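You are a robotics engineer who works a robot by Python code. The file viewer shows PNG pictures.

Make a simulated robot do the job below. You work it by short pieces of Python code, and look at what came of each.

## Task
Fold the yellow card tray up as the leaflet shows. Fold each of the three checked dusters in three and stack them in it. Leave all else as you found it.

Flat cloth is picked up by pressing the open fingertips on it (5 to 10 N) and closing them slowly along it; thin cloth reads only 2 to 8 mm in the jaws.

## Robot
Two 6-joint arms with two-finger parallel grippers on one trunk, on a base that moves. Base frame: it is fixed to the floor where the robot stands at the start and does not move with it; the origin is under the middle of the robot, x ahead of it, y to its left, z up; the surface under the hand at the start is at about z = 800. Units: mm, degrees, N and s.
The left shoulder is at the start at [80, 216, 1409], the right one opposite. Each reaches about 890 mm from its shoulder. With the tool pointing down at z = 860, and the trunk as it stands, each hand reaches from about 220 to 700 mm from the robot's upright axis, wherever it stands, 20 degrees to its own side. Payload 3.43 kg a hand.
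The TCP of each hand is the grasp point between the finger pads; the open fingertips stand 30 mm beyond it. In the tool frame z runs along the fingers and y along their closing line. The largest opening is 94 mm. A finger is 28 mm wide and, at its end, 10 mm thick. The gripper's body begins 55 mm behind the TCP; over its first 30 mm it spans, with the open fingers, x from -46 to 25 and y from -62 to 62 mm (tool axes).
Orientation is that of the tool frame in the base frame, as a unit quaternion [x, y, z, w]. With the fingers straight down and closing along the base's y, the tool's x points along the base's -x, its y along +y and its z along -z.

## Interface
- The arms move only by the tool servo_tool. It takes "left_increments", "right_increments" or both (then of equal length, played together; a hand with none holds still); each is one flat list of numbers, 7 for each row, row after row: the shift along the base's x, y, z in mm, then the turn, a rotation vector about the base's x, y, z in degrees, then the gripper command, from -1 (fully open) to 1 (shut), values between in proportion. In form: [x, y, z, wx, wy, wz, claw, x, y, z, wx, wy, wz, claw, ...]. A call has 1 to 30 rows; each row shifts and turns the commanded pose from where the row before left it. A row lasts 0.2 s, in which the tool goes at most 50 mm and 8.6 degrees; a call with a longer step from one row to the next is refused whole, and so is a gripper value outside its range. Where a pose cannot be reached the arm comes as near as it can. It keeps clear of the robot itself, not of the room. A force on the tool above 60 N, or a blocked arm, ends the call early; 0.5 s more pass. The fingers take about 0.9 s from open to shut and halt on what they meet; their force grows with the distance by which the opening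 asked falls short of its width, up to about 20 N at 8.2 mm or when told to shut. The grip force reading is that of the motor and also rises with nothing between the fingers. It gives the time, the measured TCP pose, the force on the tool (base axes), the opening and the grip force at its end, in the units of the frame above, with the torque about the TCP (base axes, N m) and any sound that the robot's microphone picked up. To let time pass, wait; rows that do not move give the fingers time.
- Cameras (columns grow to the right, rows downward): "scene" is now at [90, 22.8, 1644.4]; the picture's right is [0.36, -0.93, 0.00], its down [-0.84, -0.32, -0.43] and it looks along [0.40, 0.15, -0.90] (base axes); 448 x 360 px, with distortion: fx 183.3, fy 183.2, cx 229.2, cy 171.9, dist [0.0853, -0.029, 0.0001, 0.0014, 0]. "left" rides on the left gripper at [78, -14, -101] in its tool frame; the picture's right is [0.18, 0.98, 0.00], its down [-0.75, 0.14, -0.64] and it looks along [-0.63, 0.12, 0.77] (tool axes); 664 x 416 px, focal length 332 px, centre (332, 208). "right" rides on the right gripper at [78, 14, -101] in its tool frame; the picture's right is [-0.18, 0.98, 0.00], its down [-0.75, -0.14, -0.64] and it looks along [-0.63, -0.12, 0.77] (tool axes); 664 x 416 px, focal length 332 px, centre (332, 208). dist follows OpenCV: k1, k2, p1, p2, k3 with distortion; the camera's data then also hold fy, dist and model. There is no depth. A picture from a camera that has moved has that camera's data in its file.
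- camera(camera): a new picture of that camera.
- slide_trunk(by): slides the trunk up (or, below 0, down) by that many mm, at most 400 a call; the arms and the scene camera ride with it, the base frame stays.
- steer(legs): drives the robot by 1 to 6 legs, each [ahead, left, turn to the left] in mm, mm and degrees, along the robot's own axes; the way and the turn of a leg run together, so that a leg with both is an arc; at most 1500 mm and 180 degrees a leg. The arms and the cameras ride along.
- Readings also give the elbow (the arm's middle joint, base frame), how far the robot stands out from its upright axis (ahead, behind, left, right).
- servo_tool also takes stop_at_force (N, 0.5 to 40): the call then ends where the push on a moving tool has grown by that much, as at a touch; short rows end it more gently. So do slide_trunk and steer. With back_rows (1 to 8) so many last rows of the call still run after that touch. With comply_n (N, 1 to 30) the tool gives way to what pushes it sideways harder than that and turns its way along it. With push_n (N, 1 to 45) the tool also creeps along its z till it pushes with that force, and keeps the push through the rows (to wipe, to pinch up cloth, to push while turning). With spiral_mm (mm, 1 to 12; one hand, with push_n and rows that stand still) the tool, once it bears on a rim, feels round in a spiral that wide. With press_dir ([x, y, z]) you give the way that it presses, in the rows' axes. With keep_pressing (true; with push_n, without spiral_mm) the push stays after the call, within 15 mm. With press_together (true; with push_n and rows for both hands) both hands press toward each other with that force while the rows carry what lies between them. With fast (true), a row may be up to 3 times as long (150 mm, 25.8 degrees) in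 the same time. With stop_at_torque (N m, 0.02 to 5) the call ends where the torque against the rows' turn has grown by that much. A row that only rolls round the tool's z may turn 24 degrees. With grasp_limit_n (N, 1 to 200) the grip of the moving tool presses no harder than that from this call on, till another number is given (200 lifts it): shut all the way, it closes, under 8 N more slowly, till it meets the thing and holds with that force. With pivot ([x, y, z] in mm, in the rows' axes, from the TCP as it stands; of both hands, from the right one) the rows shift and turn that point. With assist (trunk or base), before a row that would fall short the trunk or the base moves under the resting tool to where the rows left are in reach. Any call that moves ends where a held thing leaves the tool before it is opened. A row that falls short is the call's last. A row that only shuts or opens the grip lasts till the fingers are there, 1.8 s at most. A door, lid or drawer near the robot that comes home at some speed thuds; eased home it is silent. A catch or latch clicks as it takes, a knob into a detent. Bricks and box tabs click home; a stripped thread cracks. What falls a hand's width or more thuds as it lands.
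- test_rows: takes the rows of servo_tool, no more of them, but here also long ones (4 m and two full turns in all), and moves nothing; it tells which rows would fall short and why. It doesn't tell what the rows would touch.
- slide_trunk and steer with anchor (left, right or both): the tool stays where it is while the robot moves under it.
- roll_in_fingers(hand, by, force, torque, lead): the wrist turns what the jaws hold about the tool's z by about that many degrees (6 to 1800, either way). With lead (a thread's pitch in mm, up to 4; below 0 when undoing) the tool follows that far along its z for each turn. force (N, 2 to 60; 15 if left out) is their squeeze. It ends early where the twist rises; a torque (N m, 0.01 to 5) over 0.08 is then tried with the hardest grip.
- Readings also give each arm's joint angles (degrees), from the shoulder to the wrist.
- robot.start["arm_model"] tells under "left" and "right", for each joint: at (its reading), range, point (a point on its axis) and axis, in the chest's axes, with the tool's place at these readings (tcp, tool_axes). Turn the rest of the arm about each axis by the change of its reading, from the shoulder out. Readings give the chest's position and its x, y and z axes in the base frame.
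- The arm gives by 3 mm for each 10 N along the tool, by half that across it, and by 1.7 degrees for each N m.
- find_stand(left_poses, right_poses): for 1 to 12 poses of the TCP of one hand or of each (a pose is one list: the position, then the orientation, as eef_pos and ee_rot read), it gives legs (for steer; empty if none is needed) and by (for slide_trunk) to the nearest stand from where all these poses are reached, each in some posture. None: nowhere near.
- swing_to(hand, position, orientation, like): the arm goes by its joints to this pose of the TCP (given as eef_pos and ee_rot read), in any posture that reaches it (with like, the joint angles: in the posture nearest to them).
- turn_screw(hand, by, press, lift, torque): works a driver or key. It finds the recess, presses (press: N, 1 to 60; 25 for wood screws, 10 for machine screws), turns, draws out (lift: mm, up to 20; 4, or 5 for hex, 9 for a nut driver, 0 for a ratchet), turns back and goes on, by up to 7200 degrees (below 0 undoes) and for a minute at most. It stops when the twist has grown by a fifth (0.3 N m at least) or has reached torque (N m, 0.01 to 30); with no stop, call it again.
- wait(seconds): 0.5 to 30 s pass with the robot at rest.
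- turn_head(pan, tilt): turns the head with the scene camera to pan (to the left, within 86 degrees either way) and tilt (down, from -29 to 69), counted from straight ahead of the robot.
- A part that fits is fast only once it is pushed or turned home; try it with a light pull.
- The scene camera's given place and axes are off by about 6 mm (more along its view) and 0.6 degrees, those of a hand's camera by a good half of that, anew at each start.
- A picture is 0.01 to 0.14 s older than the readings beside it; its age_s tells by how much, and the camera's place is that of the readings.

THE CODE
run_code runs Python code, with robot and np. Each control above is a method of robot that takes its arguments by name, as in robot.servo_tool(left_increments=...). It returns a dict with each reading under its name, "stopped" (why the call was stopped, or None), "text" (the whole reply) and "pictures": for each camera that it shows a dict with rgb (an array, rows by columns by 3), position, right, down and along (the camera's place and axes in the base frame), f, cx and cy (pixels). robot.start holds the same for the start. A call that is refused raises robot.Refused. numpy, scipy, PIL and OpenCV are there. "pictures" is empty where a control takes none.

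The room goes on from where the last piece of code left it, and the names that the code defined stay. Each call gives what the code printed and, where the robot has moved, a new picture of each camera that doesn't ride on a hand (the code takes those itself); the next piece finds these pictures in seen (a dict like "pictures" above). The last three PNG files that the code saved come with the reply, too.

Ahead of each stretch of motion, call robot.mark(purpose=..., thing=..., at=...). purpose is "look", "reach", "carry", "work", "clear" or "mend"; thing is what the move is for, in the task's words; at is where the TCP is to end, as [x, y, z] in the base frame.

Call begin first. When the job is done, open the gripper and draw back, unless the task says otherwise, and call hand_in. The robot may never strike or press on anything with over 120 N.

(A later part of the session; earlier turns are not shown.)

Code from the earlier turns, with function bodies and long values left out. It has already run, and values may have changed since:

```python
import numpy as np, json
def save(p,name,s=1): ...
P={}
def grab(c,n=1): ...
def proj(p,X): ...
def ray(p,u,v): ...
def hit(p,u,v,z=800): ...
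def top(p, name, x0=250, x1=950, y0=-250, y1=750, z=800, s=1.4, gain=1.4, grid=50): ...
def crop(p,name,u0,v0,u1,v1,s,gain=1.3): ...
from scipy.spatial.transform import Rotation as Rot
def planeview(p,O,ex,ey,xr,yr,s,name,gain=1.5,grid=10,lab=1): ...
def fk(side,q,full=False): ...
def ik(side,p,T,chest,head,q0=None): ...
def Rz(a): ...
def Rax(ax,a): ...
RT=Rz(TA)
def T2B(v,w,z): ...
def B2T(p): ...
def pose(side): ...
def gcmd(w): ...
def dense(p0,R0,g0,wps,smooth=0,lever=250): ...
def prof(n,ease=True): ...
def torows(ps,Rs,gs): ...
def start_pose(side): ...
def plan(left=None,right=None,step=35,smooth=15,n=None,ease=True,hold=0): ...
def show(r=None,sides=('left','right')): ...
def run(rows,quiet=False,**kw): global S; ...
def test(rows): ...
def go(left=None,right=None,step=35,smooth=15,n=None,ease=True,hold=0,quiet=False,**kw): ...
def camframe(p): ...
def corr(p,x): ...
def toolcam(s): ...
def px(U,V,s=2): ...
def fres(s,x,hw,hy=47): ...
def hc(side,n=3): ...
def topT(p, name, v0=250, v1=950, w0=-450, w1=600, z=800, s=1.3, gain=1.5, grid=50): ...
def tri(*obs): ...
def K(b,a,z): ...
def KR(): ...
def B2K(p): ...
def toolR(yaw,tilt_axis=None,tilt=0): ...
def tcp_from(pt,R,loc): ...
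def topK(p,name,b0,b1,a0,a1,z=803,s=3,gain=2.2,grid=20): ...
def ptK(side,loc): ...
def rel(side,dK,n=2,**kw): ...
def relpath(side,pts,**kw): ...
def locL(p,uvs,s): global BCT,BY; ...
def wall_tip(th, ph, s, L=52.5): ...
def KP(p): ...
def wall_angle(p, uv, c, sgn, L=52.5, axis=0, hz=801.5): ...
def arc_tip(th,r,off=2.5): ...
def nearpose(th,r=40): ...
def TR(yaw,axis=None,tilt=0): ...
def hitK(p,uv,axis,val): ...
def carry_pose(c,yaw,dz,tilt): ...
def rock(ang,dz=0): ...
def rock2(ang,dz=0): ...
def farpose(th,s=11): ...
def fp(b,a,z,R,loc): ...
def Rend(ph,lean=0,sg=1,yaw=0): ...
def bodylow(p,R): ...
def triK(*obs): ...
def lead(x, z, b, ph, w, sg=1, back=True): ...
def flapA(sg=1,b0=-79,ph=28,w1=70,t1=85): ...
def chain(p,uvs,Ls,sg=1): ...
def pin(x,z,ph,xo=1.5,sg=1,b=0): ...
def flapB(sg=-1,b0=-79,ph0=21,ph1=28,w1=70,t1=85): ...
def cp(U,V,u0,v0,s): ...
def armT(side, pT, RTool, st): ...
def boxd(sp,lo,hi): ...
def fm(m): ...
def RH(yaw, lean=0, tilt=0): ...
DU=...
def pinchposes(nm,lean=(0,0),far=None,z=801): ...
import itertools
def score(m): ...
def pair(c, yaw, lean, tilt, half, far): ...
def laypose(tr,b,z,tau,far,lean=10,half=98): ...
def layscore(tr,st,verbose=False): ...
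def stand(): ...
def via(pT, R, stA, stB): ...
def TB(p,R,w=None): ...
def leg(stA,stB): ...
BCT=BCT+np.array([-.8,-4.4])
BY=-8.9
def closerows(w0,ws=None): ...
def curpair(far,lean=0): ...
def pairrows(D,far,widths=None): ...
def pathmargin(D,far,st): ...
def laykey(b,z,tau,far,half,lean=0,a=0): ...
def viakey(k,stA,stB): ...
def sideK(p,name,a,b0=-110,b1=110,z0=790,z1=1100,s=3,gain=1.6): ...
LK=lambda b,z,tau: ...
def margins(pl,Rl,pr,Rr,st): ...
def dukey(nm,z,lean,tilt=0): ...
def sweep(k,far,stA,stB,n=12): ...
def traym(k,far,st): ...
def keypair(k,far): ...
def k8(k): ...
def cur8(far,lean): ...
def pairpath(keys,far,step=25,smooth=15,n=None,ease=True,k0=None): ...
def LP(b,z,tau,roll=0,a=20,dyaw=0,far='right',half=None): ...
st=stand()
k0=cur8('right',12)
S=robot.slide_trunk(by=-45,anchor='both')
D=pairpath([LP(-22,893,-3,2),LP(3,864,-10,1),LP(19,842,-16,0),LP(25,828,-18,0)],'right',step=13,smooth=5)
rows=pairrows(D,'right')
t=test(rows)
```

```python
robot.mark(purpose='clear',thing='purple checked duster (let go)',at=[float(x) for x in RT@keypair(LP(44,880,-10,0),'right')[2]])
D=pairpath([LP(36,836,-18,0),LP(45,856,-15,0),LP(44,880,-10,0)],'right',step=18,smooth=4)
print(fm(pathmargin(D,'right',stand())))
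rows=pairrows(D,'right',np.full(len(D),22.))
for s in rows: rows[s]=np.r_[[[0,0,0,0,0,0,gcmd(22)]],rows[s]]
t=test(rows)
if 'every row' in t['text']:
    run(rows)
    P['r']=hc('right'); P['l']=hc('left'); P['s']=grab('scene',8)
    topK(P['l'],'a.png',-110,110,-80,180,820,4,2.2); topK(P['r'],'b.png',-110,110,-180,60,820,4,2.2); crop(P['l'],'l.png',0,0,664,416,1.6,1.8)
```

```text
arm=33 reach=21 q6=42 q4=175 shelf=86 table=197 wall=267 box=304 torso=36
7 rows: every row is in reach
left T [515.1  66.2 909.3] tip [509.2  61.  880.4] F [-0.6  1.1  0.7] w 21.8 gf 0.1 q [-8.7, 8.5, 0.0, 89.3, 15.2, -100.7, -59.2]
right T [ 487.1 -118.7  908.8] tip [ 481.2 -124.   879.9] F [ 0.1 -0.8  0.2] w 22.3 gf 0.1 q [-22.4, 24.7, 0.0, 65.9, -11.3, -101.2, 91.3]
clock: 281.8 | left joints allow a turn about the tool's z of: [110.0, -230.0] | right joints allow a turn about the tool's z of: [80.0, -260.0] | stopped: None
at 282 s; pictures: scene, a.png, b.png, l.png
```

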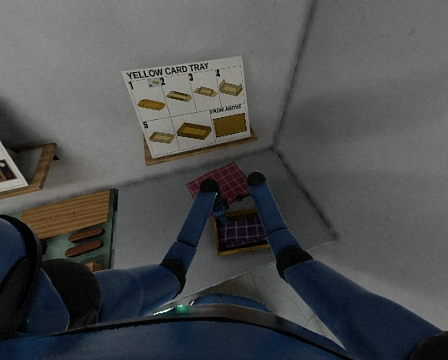

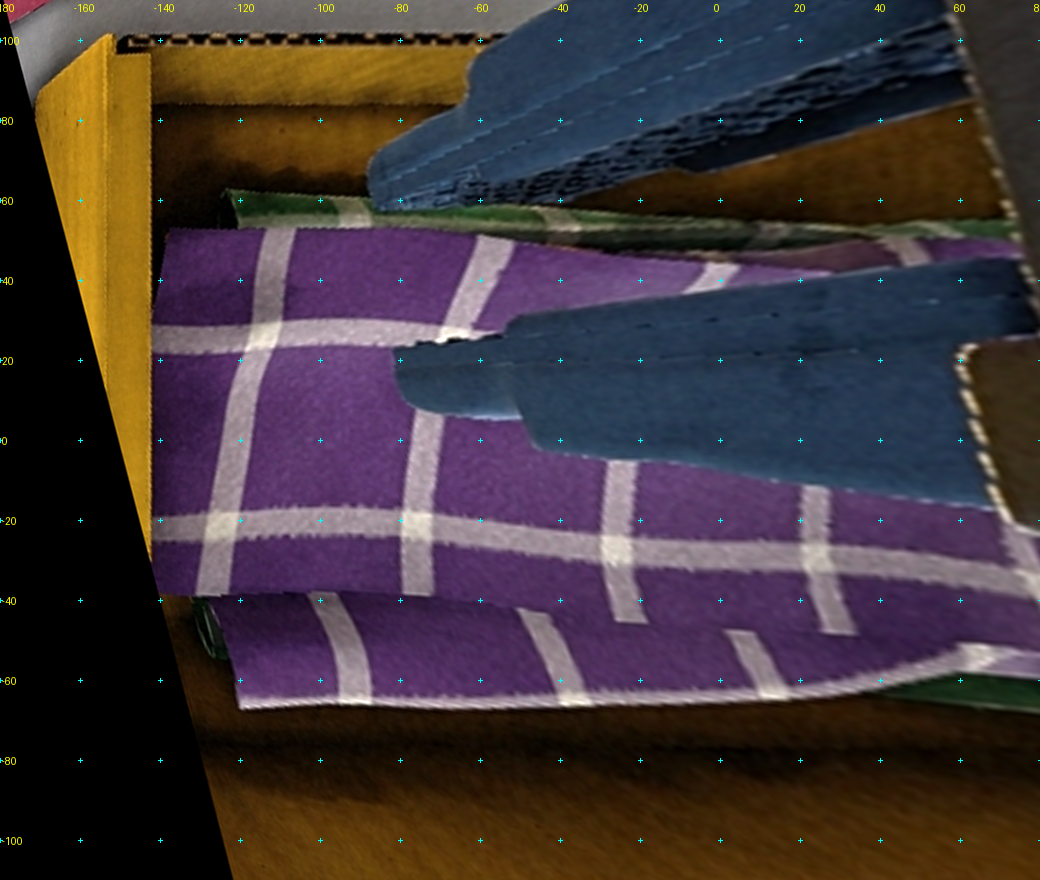

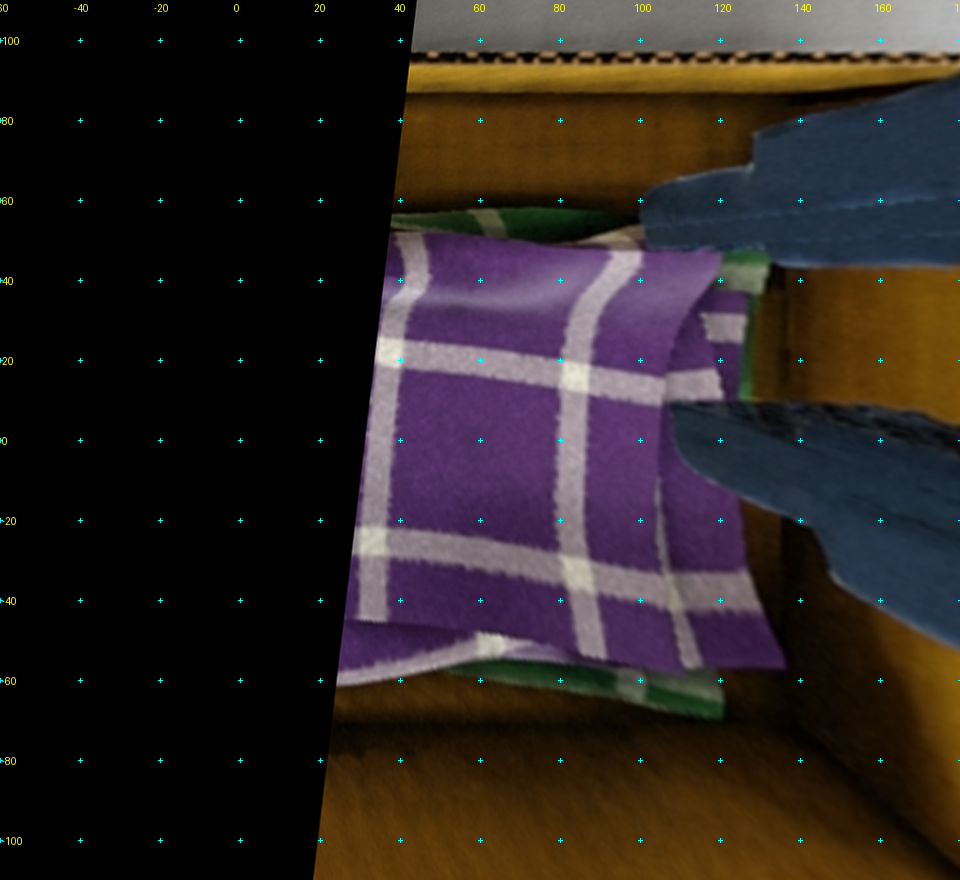

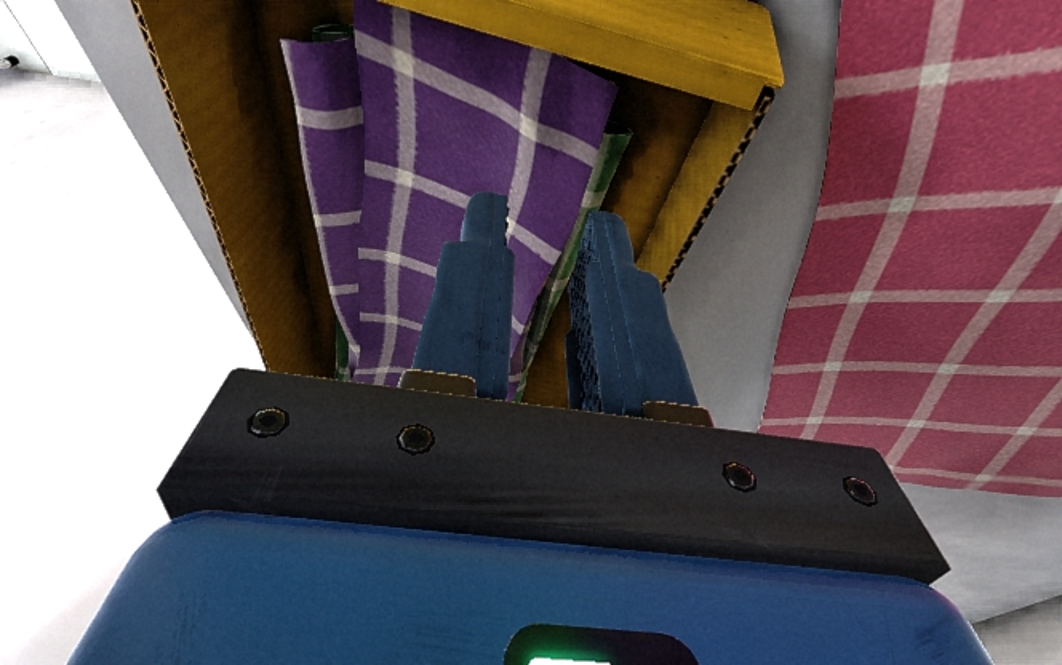

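```python
def trayall(a,st):
    sp=np.r_[armT('left',a[0],a[1],st)['sp'],armT('right',a[2],a[3],st)['sp']]
    q=sp.copy(); q[:,:3]=(sp[:,:3]-np.r_[BCT,0])@Rz(BY)
    return boxd(q,[-92,-168,800],[92,168,857])
def rowsmargin(rows,st):
    cur={s:list(start_pose(s)) for s in ('left','right')}; out=[]
    for i in range(len(next(iter(rows.values())))):
        for s in rows:
            cur[s][0]=cur[s][0]+rows[s][i,:3]; cur[s][1]=Rot.from_rotvec(np.radians(rows[s][i,3:6])).as_matrix()@cur[s][1]
        a=(B2T(cur['left'][0]),RT.T@cur['left'][1],B2T(cur['right'][0]),RT.T@cur['right'][1])
        m=margins(*a,st); m['tray']=trayall(a,st); out.append(m)
    return {k:min(m[k] for m in out) for k in out[0]}
DU['red']=(np.array([636,38.]),np.array([835,92.]),'left'); kr_=dukey('red',802,12); st=stand(); print(np.round(st,1),np.round(kr_,1))
for cz in (1220,1240,1260):
    s_=st[:3]+(cz,); a=keypair(kr_,'left'); print(cz,fm(margins(*a,s_)),round(trayall(a,s_)))
    bq=(-99,)
    for cv,cw,yw,tl_,z in itertools.product((610,625,640,655),(70,100,130),(60,70,80,90),(-15,-25,-35),(830,850)):
        kq=np.r_[cv,cw,z,yw,tl_,kr_[5],12]; a=keypair(kq,'left'); sq=min(score(margins(*a,s_)),trayall(a,s_)-12)
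        if sq<bq[0]: continue
        for dz in (100,180,1499-cz): sq=min(sq,score(margins(*keypair(kq+[0,0,dz,0,0,0,0],'left'),st[:3]+(cz+dz,))))
        if sq>bq[0]: bq=(sq,cv,cw,yw,tl_,z)
    print('   out',np.round(bq))
    bq=(-99,)
    for cv,cw,yw,tl_,ln in itertools.product((590,610,630,650),(30,60,90),(15,30,45),(0,-8),(15,22,28)):
        kq=np.r_[cv,cw,882,yw,tl_,kr_[5],ln]; a=keypair(kq,'left')
        sq=min(min(score(margins(*a,s)),trayall(a,s)-10) for s in (s_,st))
        if sq>bq[0]: bq=(sq,cv,cw,yw,tl_,ln)
    print('   in',np.round(bq))
```

```text
[  53.4  186.8  -27.1 1453.8] [735.5  65.  802.   15.2   0.  103.1  12. ]
1220 arm=47 reach=29 q6=52 q4=228 shelf=70 table=93 wall=334 box=323 torso=27 33
   out [  2. 640.  70.  90. -25. 850.]
   in [ 15. 650.  30.  30.  -8.  28.]
1240 arm=46 reach=23 q6=61 q4=235 shelf=70 table=107 wall=333 box=334 torso=26 33
   out [ 14. 655.  70.  90. -35. 850.]
   in [ 19. 650.  30.  45.  -8.  28.]
1260 arm=45 reach=16 q6=71 q4=243 shelf=70 table=121 wall=333 box=346 torso=26 33
   out [ 22. 625. 130.  90. -25. 850.]
   in [ 22. 650.  30.  45.  -8.  28.]
at 282 s; pictures: none, as the robot has not moved
```

```python
st=stand(); lo=st[:3]+(1255,)
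Rq=RH(12,27,-6)
def tipP(v,w,z,R): return np.array([v,w,z])-30*R[:,2]
ql=tipP(715,115,876,Rq); qr=tipP(580,-35,882,Rq)
for s_ in (st,lo): print(fm(margins(ql,Rq,qr,Rq,s_)),round(trayall((ql,Rq,qr,Rq),s_)))
pl,Rl=pose('left'); pr,Rr=pose('right')
Rm=Rot.from_matrix([RT.T@Rl,Rq]).mean().as_matrix()
rows=plan(left=[TB(tipP(590,135,882,Rm),Rm,40),TB(ql,Rq,56)],right=[TB(tipP(520,-100,884,Rm),Rm,40),TB(qr,Rq,56)],step=33,smooth=30)
m=rowsmargin(rows,st); print(fm(m)); t=test(rows)
ok='every row' in t['text'] and score(m)>0 and m['tray']>5 and score(margins(ql,Rq,qr,Rq,lo))>5 and trayall((ql,Rq,qr,Rq),lo)>10
print(ok)
if ok:
    robot.mark(purpose='reach',thing='red checked duster',at=[float(x) for x in RT@keypair(kr_,'left')[0]])
    run(rows)
    if not S['stopped']:
        S=robot.slide_trunk(by=float(1255-stand()[3]),anchor='both'); show(); print(np.round(stand(),1))
    P['r']=hc('right'); P['l']=hc('left'); P['s']=grab('scene',6)
    topT(P['l'],'l.png',560,930,-220,240,802,2.3,1.6,20); topT(P['r'],'r.png',560,930,-220,240,802,2.3,1.6,20); topT(P['s'],'s.png',280,930,-300,300,801,1.8,1.6)
```

```text
arm=36 reach=100 q6=141 q4=206 shelf=59 table=229 wall=321 box=320 torso=30 32
arm=36 reach=202 q6=42 q4=126 shelf=59 table=73 wall=321 box=272 torso=31 32
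arm=36 reach=70 q6=43 q4=145 shelf=59 table=215 wall=271 box=271 torso=29 tray=24
17 rows: every row is in reach
True
left T [701.1 114.5 901.9] tip [715.1 114.6 875.4] F [-0.4  0.2 -0.1] w 56.7 gf 0.1 q [-3.7, 14.7, 0.0, 76.8, -15.0, -67.9, 46.7]
right T [566.4 -34.9 908.4] tip [580.3 -34.8 881.8] F [-1.6 -1.1  0.6] w 56.5 gf 0.0 q [-27.8, 14.5, 0.0, 78.2, 0.0, -65.2, -12.6]
clock: 285.8 | left joints allow a turn about the tool's z of: [220.0, -120.0] | right joints allow a turn about the tool's z of: [180.0, -160.0] | stopped: None
left T [701.7 114.4 902.4] tip [715.7 114.5 875.9] F [-1.  -0.3  0.3] w 56.7 gf 0.0 q [-3.6, 21.3, 0.0, 104.1, -14.1, -100.8, 38.2]
right T [566.3 -35.3 908.8] tip [580.2 -35.2 882.2] F [-1.5 -0.2  0.5] w 56.5 gf 0.0 q [-27.8, 21.6, 0.0, 104.9, 0.0, -99.0, -12.6]
clock: 289.2 | stopped: None
[  53.5  186.7  -27.1 1254.5]
at 289 s; pictures: scene, l.png, r.png, s.png
```

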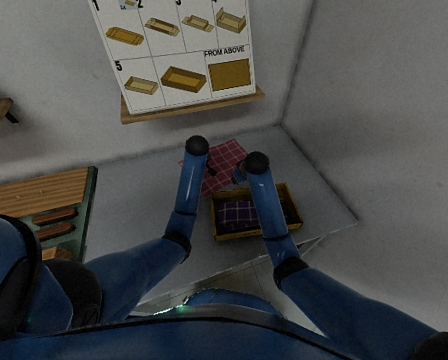

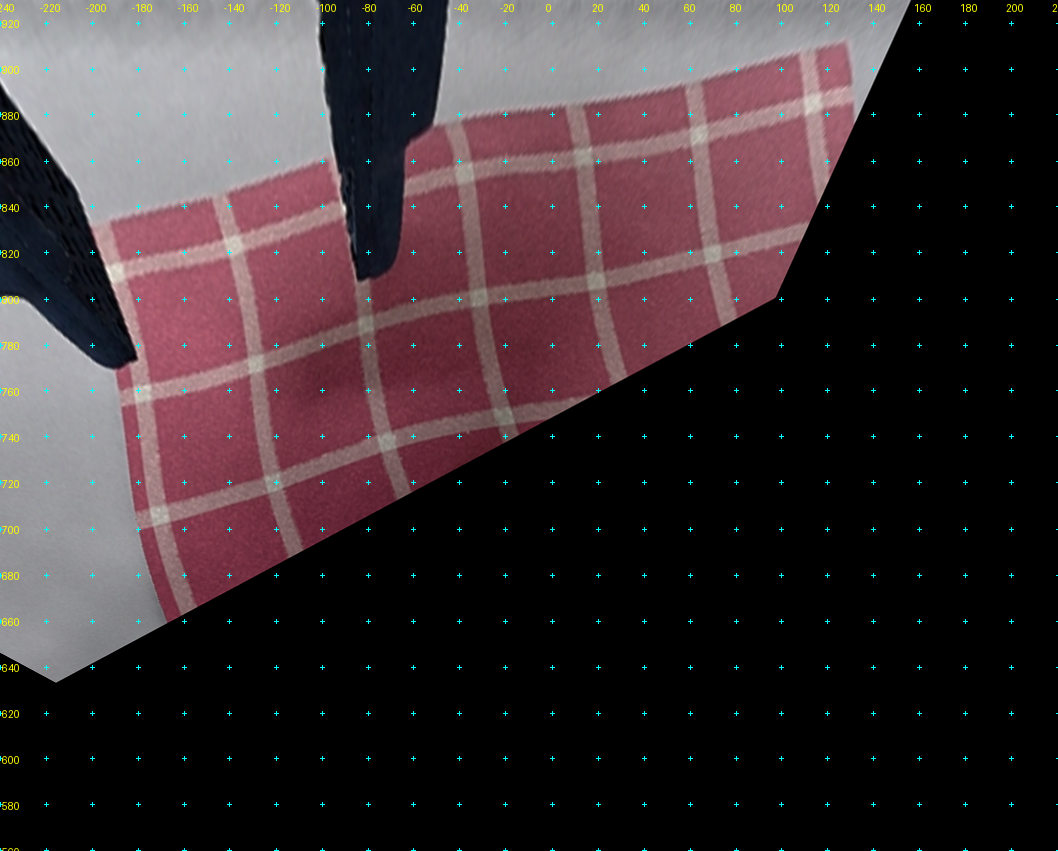

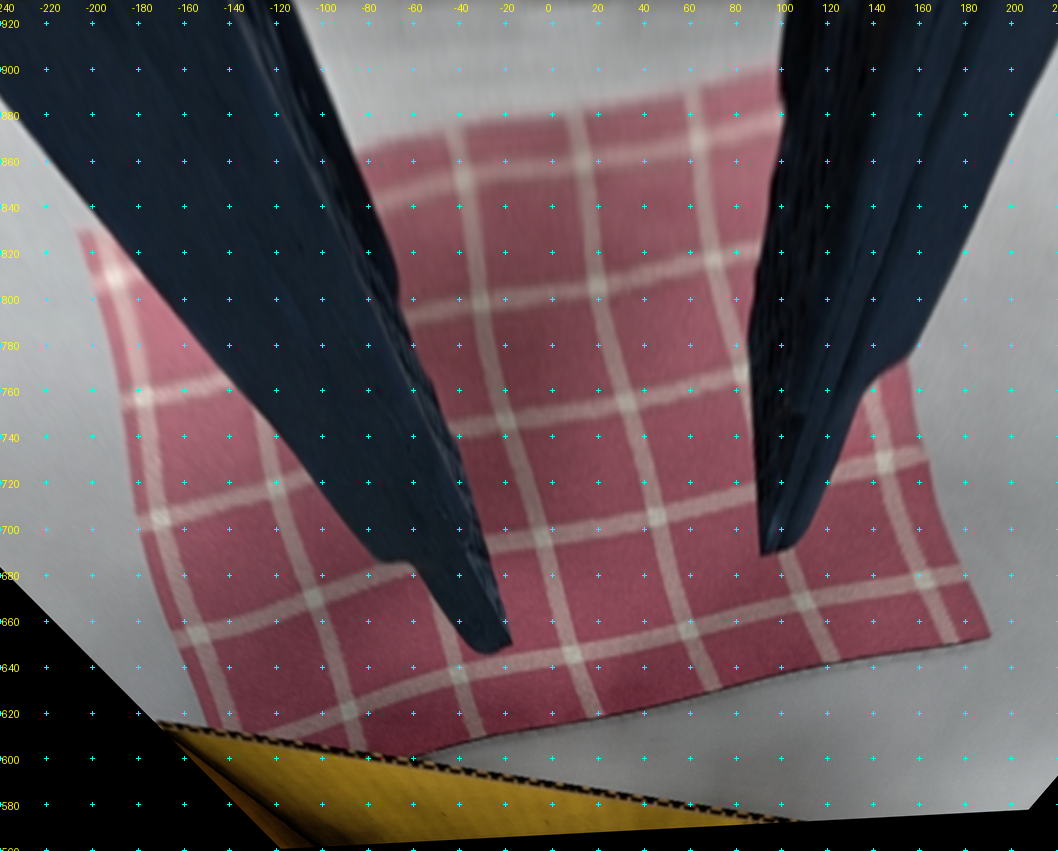

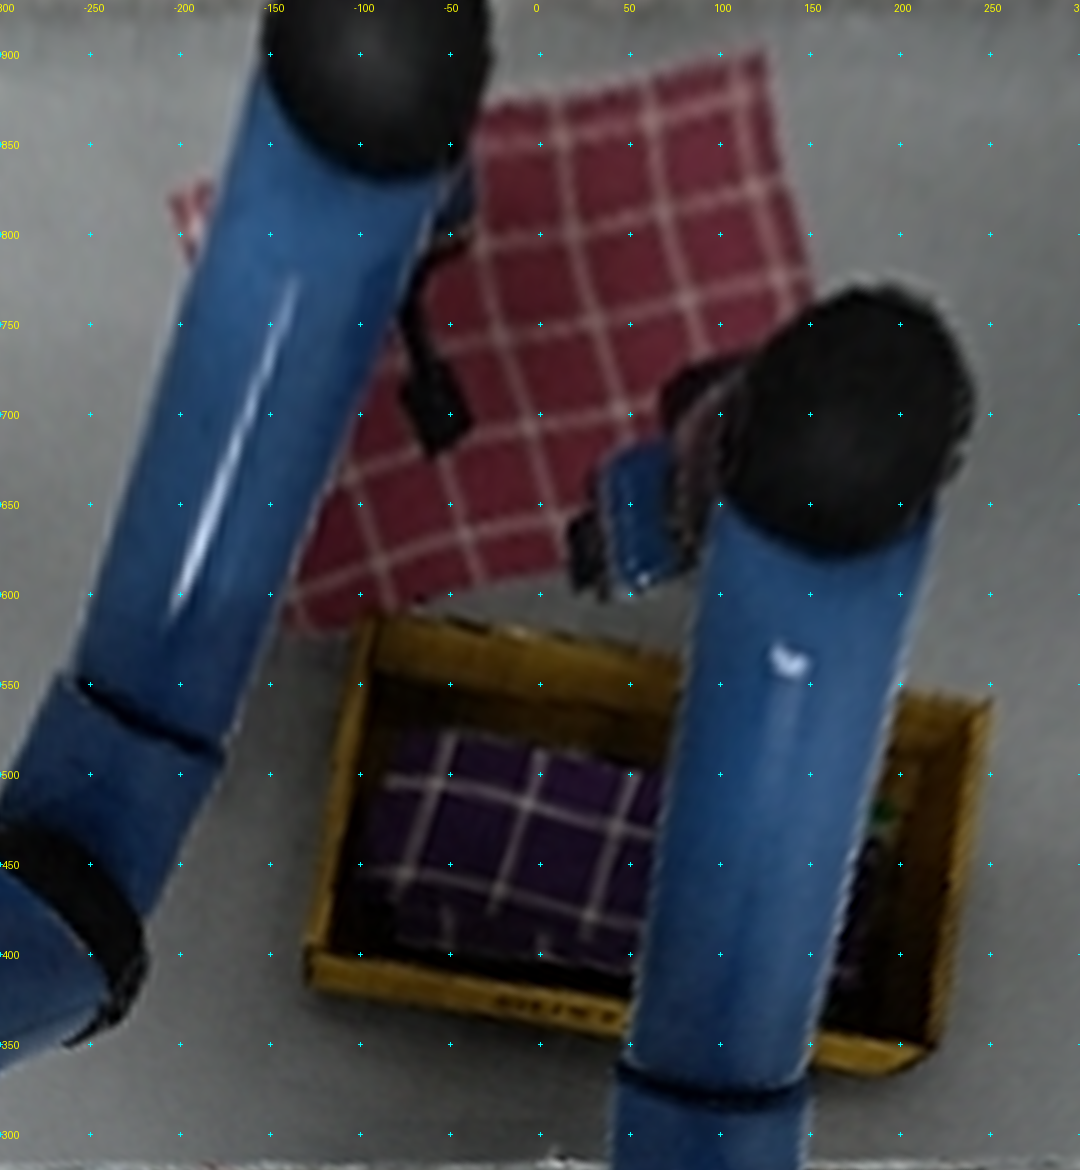

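```python
DU['red']=(np.array([635,41.5]),np.array([835,90.]),'left'); kp=dukey('red',801.0,12); st=stand()
h1=keypair(kp+[0,0,24,0,0,0,1],'left'); h0=keypair(kp,'left'); h2=keypair(kp+[0,0,11,0,0,0,0],'left')
Rm=RH(13,20,-3)
rows=plan(left=[TB(tipP(778,102,843,Rm),Rm,56),TB(h1[0],h1[1],56),TB(h2[0],h2[1],56),TB(h0[0],h0[1],56)],
          right=[TB(tipP(615,12,868,Rm),Rm,56),TB(h1[2],h1[3],56),TB(h2[2],h2[3],56),TB(h0[2],h0[3],56)],step=22,smooth=7)
for s in rows: rows[s]=np.r_[rows[s],[[0,0,0,0,0,0,gcmd(56)]]]
m=rowsmargin(rows,st); print(fm(m)); t=test(rows)
if 'every row' in t['text'] and score(m)>0 and m['tray']>5:
    run(rows)
    P['r']=hc('right'); P['l']=hc('left')
    crop(P['l'],'l.png',0,0,664,416,1.6,1.4); crop(P['r'],'r.png',0,0,664,416,1.6,1.4)
```

```text
arm=21 reach=18 q6=44 q4=130 shelf=35 table=75 wall=324 box=273 torso=26 tray=32
11 rows: every row is in reach
left T [828.4  88.3 833.5] tip [834.4  89.8 804.2] F [-0.6 -1.1  7. ] w 55.4 gf 0.1 q [2.1, 51.3, 0.0, 41.1, -7.4, -83.2, 39.3]
right T [628.5  40.7 833.6] tip [634.8  42.2 804.3] F [0.2 1.  6.3] w 56.3 gf 0.1 q [-34.4, 37.3, 0.0, 67.4, 1.3, -92.4, -6.3]
clock: 292.2 | left joints allow a turn about the tool's z of: [210.0, -130.0] | right joints allow a turn about the tool's z of: [170.0, -160.0] | stopped: None
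at 292 s; pictures: scene, l.png, r.png
```

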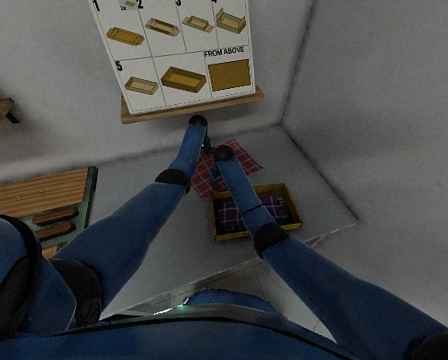

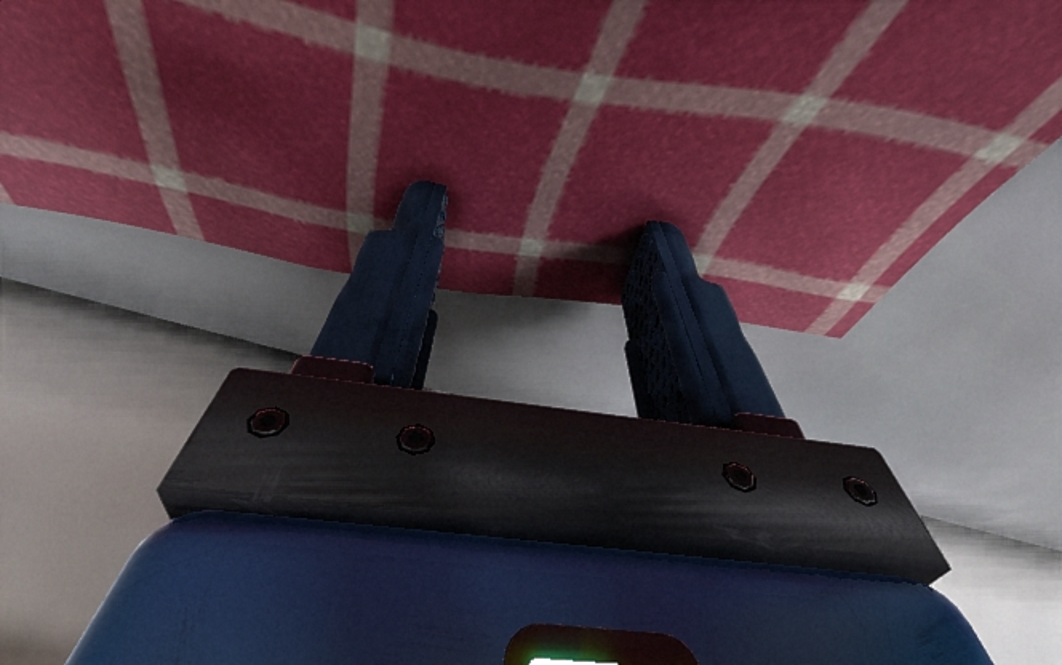

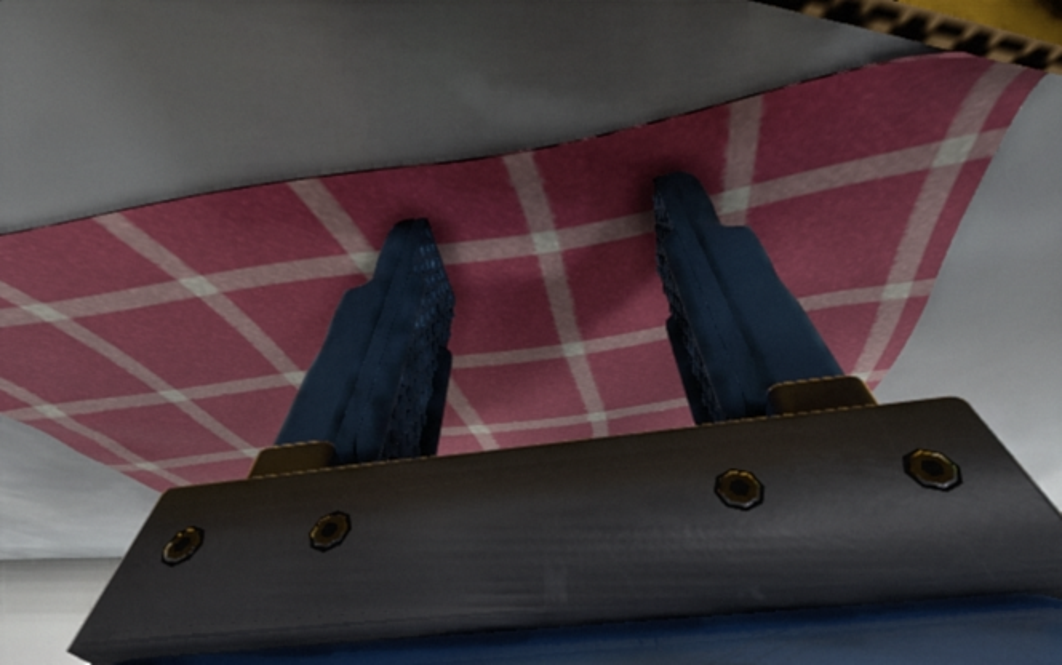

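```python
robot.mark(purpose='work',thing='red checked duster (pinch up its third line)',at=[float(x) for x in pose('left')[0]])
ws=[49,42,35,28,21,14,0]
rl=closerows(56,ws); rr=closerows(56,ws); rl[0,2]=-.3; rr[0,2]=-.6
run({'left':rl,'right':rr})
P['r']=hc('right'); P['l']=hc('left')
crop(P['l'],'l.png',0,0,664,416,1.6,1.5); crop(P['r'],'r.png',0,0,664,416,1.6,1.5)
k0=cur8('left',12); st=stand(); print(np.round(k0,1)); HALF=k0[5]+1.5
ks=k0.copy(); ks[2]-=3.5
kq=np.r_[628,135,850,88,-25,HALF,12,0]
keys=[k0+[0,0,20,0,0,0,0,0],np.r_[685,100,838,48,-12,HALF,12,0],kq]
D=pairpath(keys,'left',step=26,smooth=12,k0=ks); print(fm(pathmargin(D,'left',st)),min(trayall(keypair(k,'left'),st) for k in D))
for dz in (80,160,244): print('up',dz,fm(margins(*keypair(kq+[0,0,dz,0,0,0,0,0],'left'),st[:3]+(st[3]+dz,))))
rows=pairrows(D,'left'); t=test(rows)
```

```text
left T [828.3  88.1 833.6] tip [834.2  89.7 804.2] F [-0.5 -0.3  7.1] w 4.0 gf 3.7 q [2.0, 51.4, 0.0, 40.8, -7.6, -83.1, 39.5]
right T [628.7  40.7 833.6] tip [634.9  42.3 804.3] F [0.5 0.8 6.5] w 4.1 gf 2.9 q [-34.3, 37.4, 0.0, 67.2, 1.5, -92.4, -6.4]
clock: 300.0 | left joints allow a turn about the tool's z of: [210.0, -130.0] | right joints allow a turn about the tool's z of: [170.0, -160.0] | stopped: None
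[734.6  66.  804.3  13.4   0.2 102.4  12.    0. ]
arm=39 reach=16 q6=23 q4=76 shelf=39 table=39 wall=325 box=220 torso=26 31.68930600608371
up 80 arm=54 reach=141 q6=23 q4=76 shelf=95 table=119 wall=325 box=230 torso=29
up 160 arm=54 reach=141 q6=23 q4=76 shelf=41 table=199 wall=325 box=261 torso=29
up 244 arm=54 reach=141 q6=23 q4=76 shelf=35 table=283 wall=325 box=310 torso=29
16 rows: every row is in reach
at 300 s; pictures: scene, l.png, r.png
```

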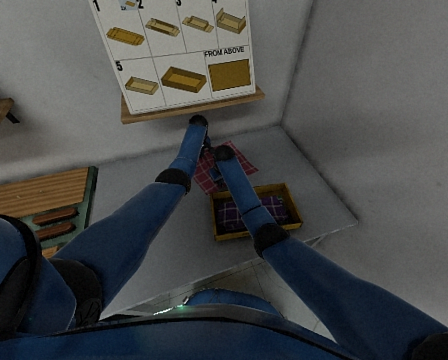

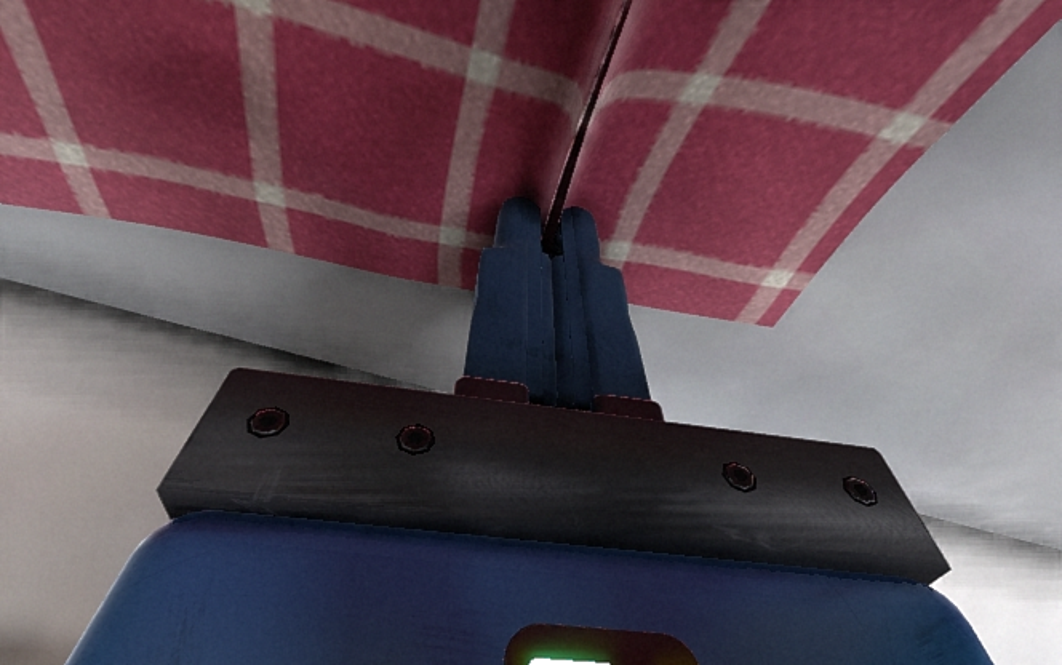

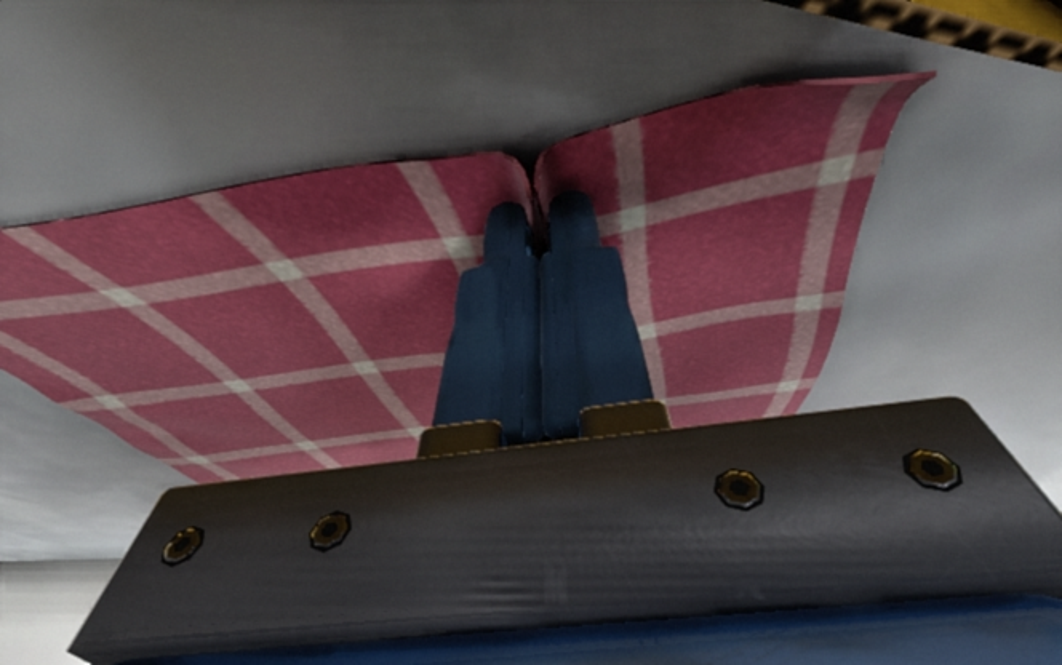

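```python
robot.mark(purpose='carry',thing='red checked duster (draw it out and lift it)',at=[float(x) for x in RT@keypair(kq,'left')[0]+[0,0,244]])
run(rows)
if not S['stopped'] and min(S['left_grip_width'],S['right_grip_width'])>0.8:
    S=robot.slide_trunk(by=244); show(); print(np.round(stand(),1))
P['r']=hc('right'); P['l']=hc('left'); P['s']=grab('scene',10)
crop(P['l'],'l.png',0,0,664,416,1.6,1.5); crop(P['r'],'r.png',0,0,664,416,1.6,1.5); crop(P['s'],'s.png',150,130,310,270,7,1.7)
```

```text
left T [619.2 233.2 876. ] tip [631.8 239.  849.4] F [ 0.4 -1.6  0. ] w 3.8 gf 3.2 q [1.5, 4.9, 0.0, 122.1, -21.7, -107.1, 106.6]
right T [611.6  25.4 876.3] tip [624.2  31.3 849.7] F [-1.3  0.5 -0.1] w 4.0 gf 2.7 q [-30.1, 27.3, 0.0, 89.1, 10.0, -90.6, -85.7]
clock: 303.6 | left joints allow a turn about the tool's z of: [270.0, -60.0] | right joints allow a turn about the tool's z of: [250.0, -80.0] | stopped: None
left T [ 619.8  233.2 1119.1] tip [ 632.5  238.9 1092.5] F [ 0.9 -0.7 -0.8] w 3.8 gf 3.7 q [1.6, 4.9, 0.0, 121.9, -21.7, -107.0, 106.5]
right T [ 611.3   25.7 1119. ] tip [ 624.1   31.5 1092.5] F [ 0.2  0.4 -0.7] w 4.0 gf 3.0 q [-30.2, 27.0, 0.0, 89.4, 9.9, -90.1, -85.7]
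clock: 307.1 | stopped: None
[  53.7  186.7  -27.1 1498.6]
at 307 s; pictures: scene, l.png, r.png, s.png
```

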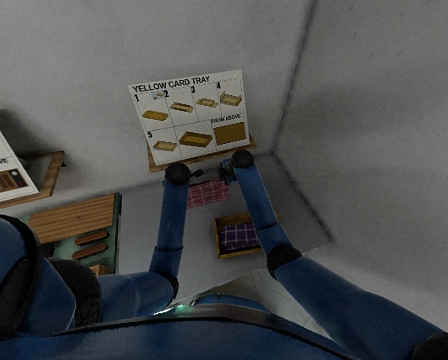

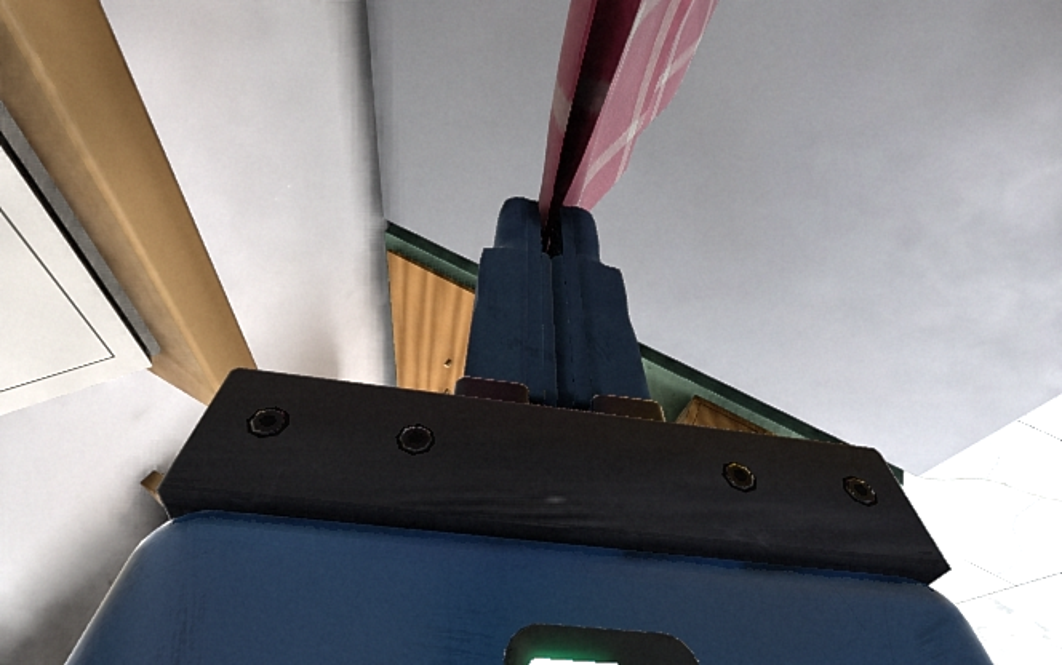

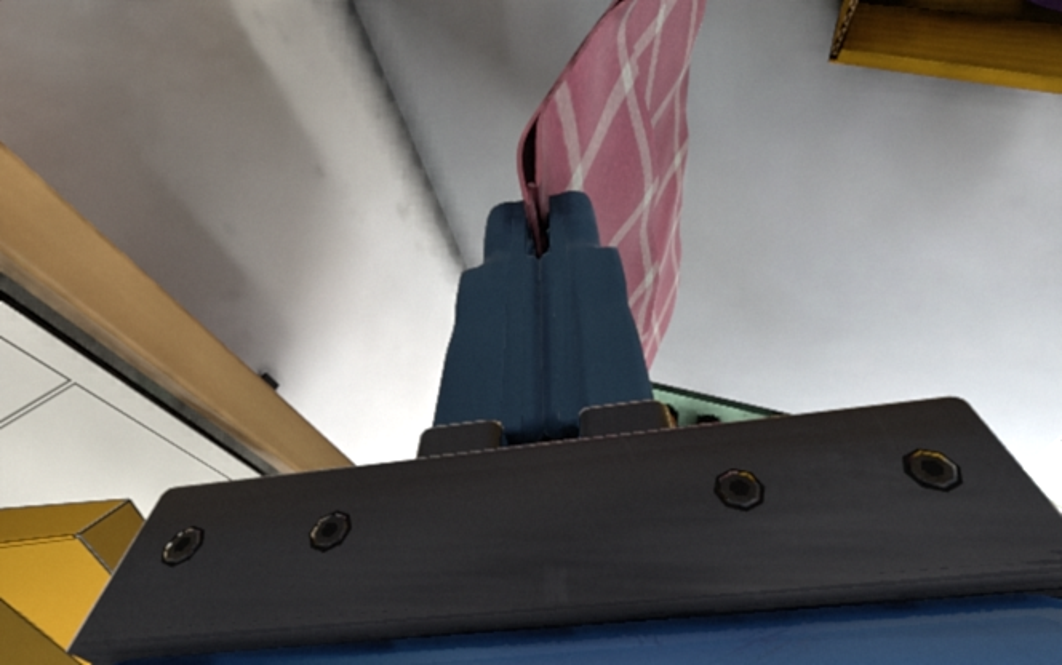

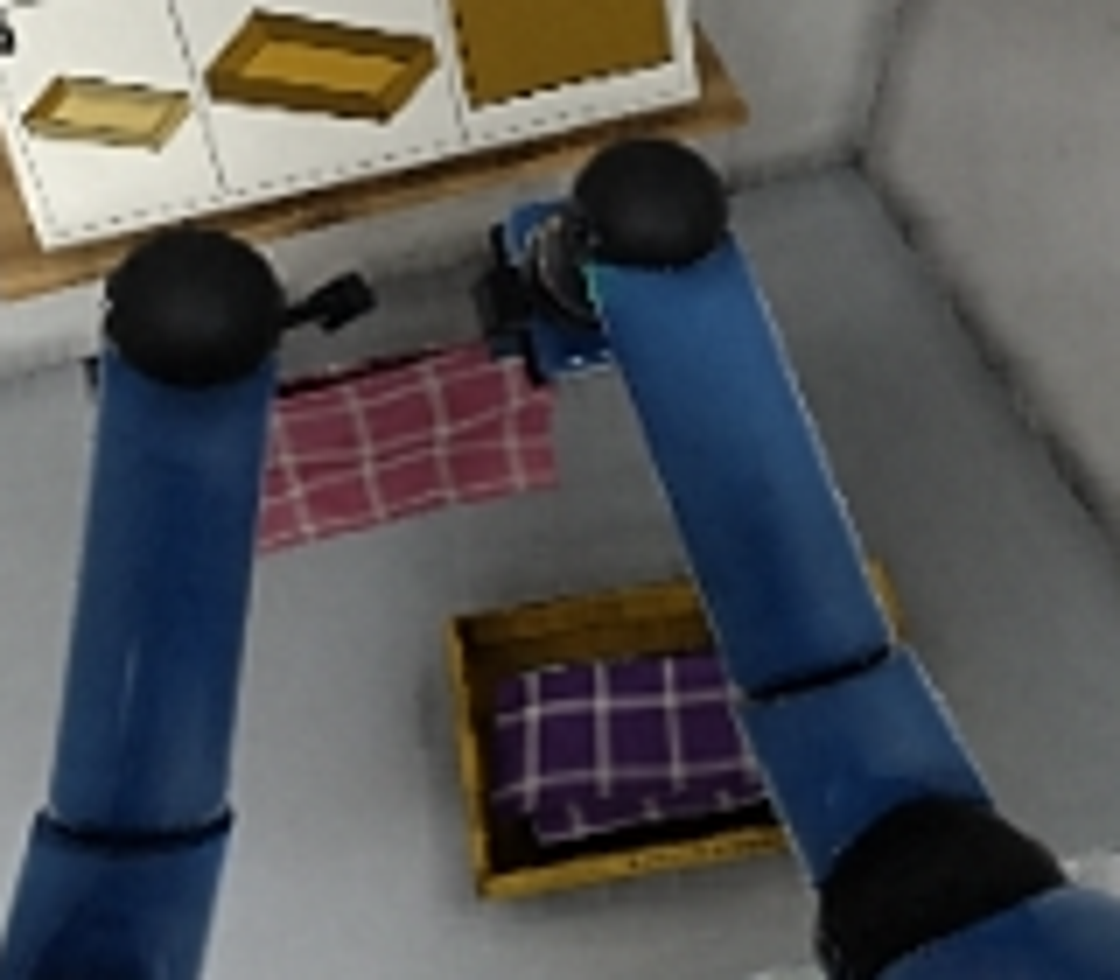

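```python
crop(P['l'],'l.png',290,0,480,180,5,2.0); crop(P['r'],'r.png',290,0,470,250,4.5,1.8)
ps=grab('scene',20); ps['position']=ps['position']+RT@np.array([4,2.5,0]); P['sr']=ps
k=cur8('left',12); print(np.round(k,1))
u=Rz(k[3])@np.array([1.,0,0]); nrm=Rz(k[3])@np.array([0,-1.,0])
planeview(ps,RT@(np.r_[k[:2],0]+3*nrm),-(RT@u),np.array([0,0,1.]),(-160,160),(840,1120),3.5,'s.png',1.8,20)
```

```text
[ 628.3  135.2 1092.5   87.7  -25.1  103.8   12.    -0. ]
at 308 s; pictures: l.png, r.png, s.png
```

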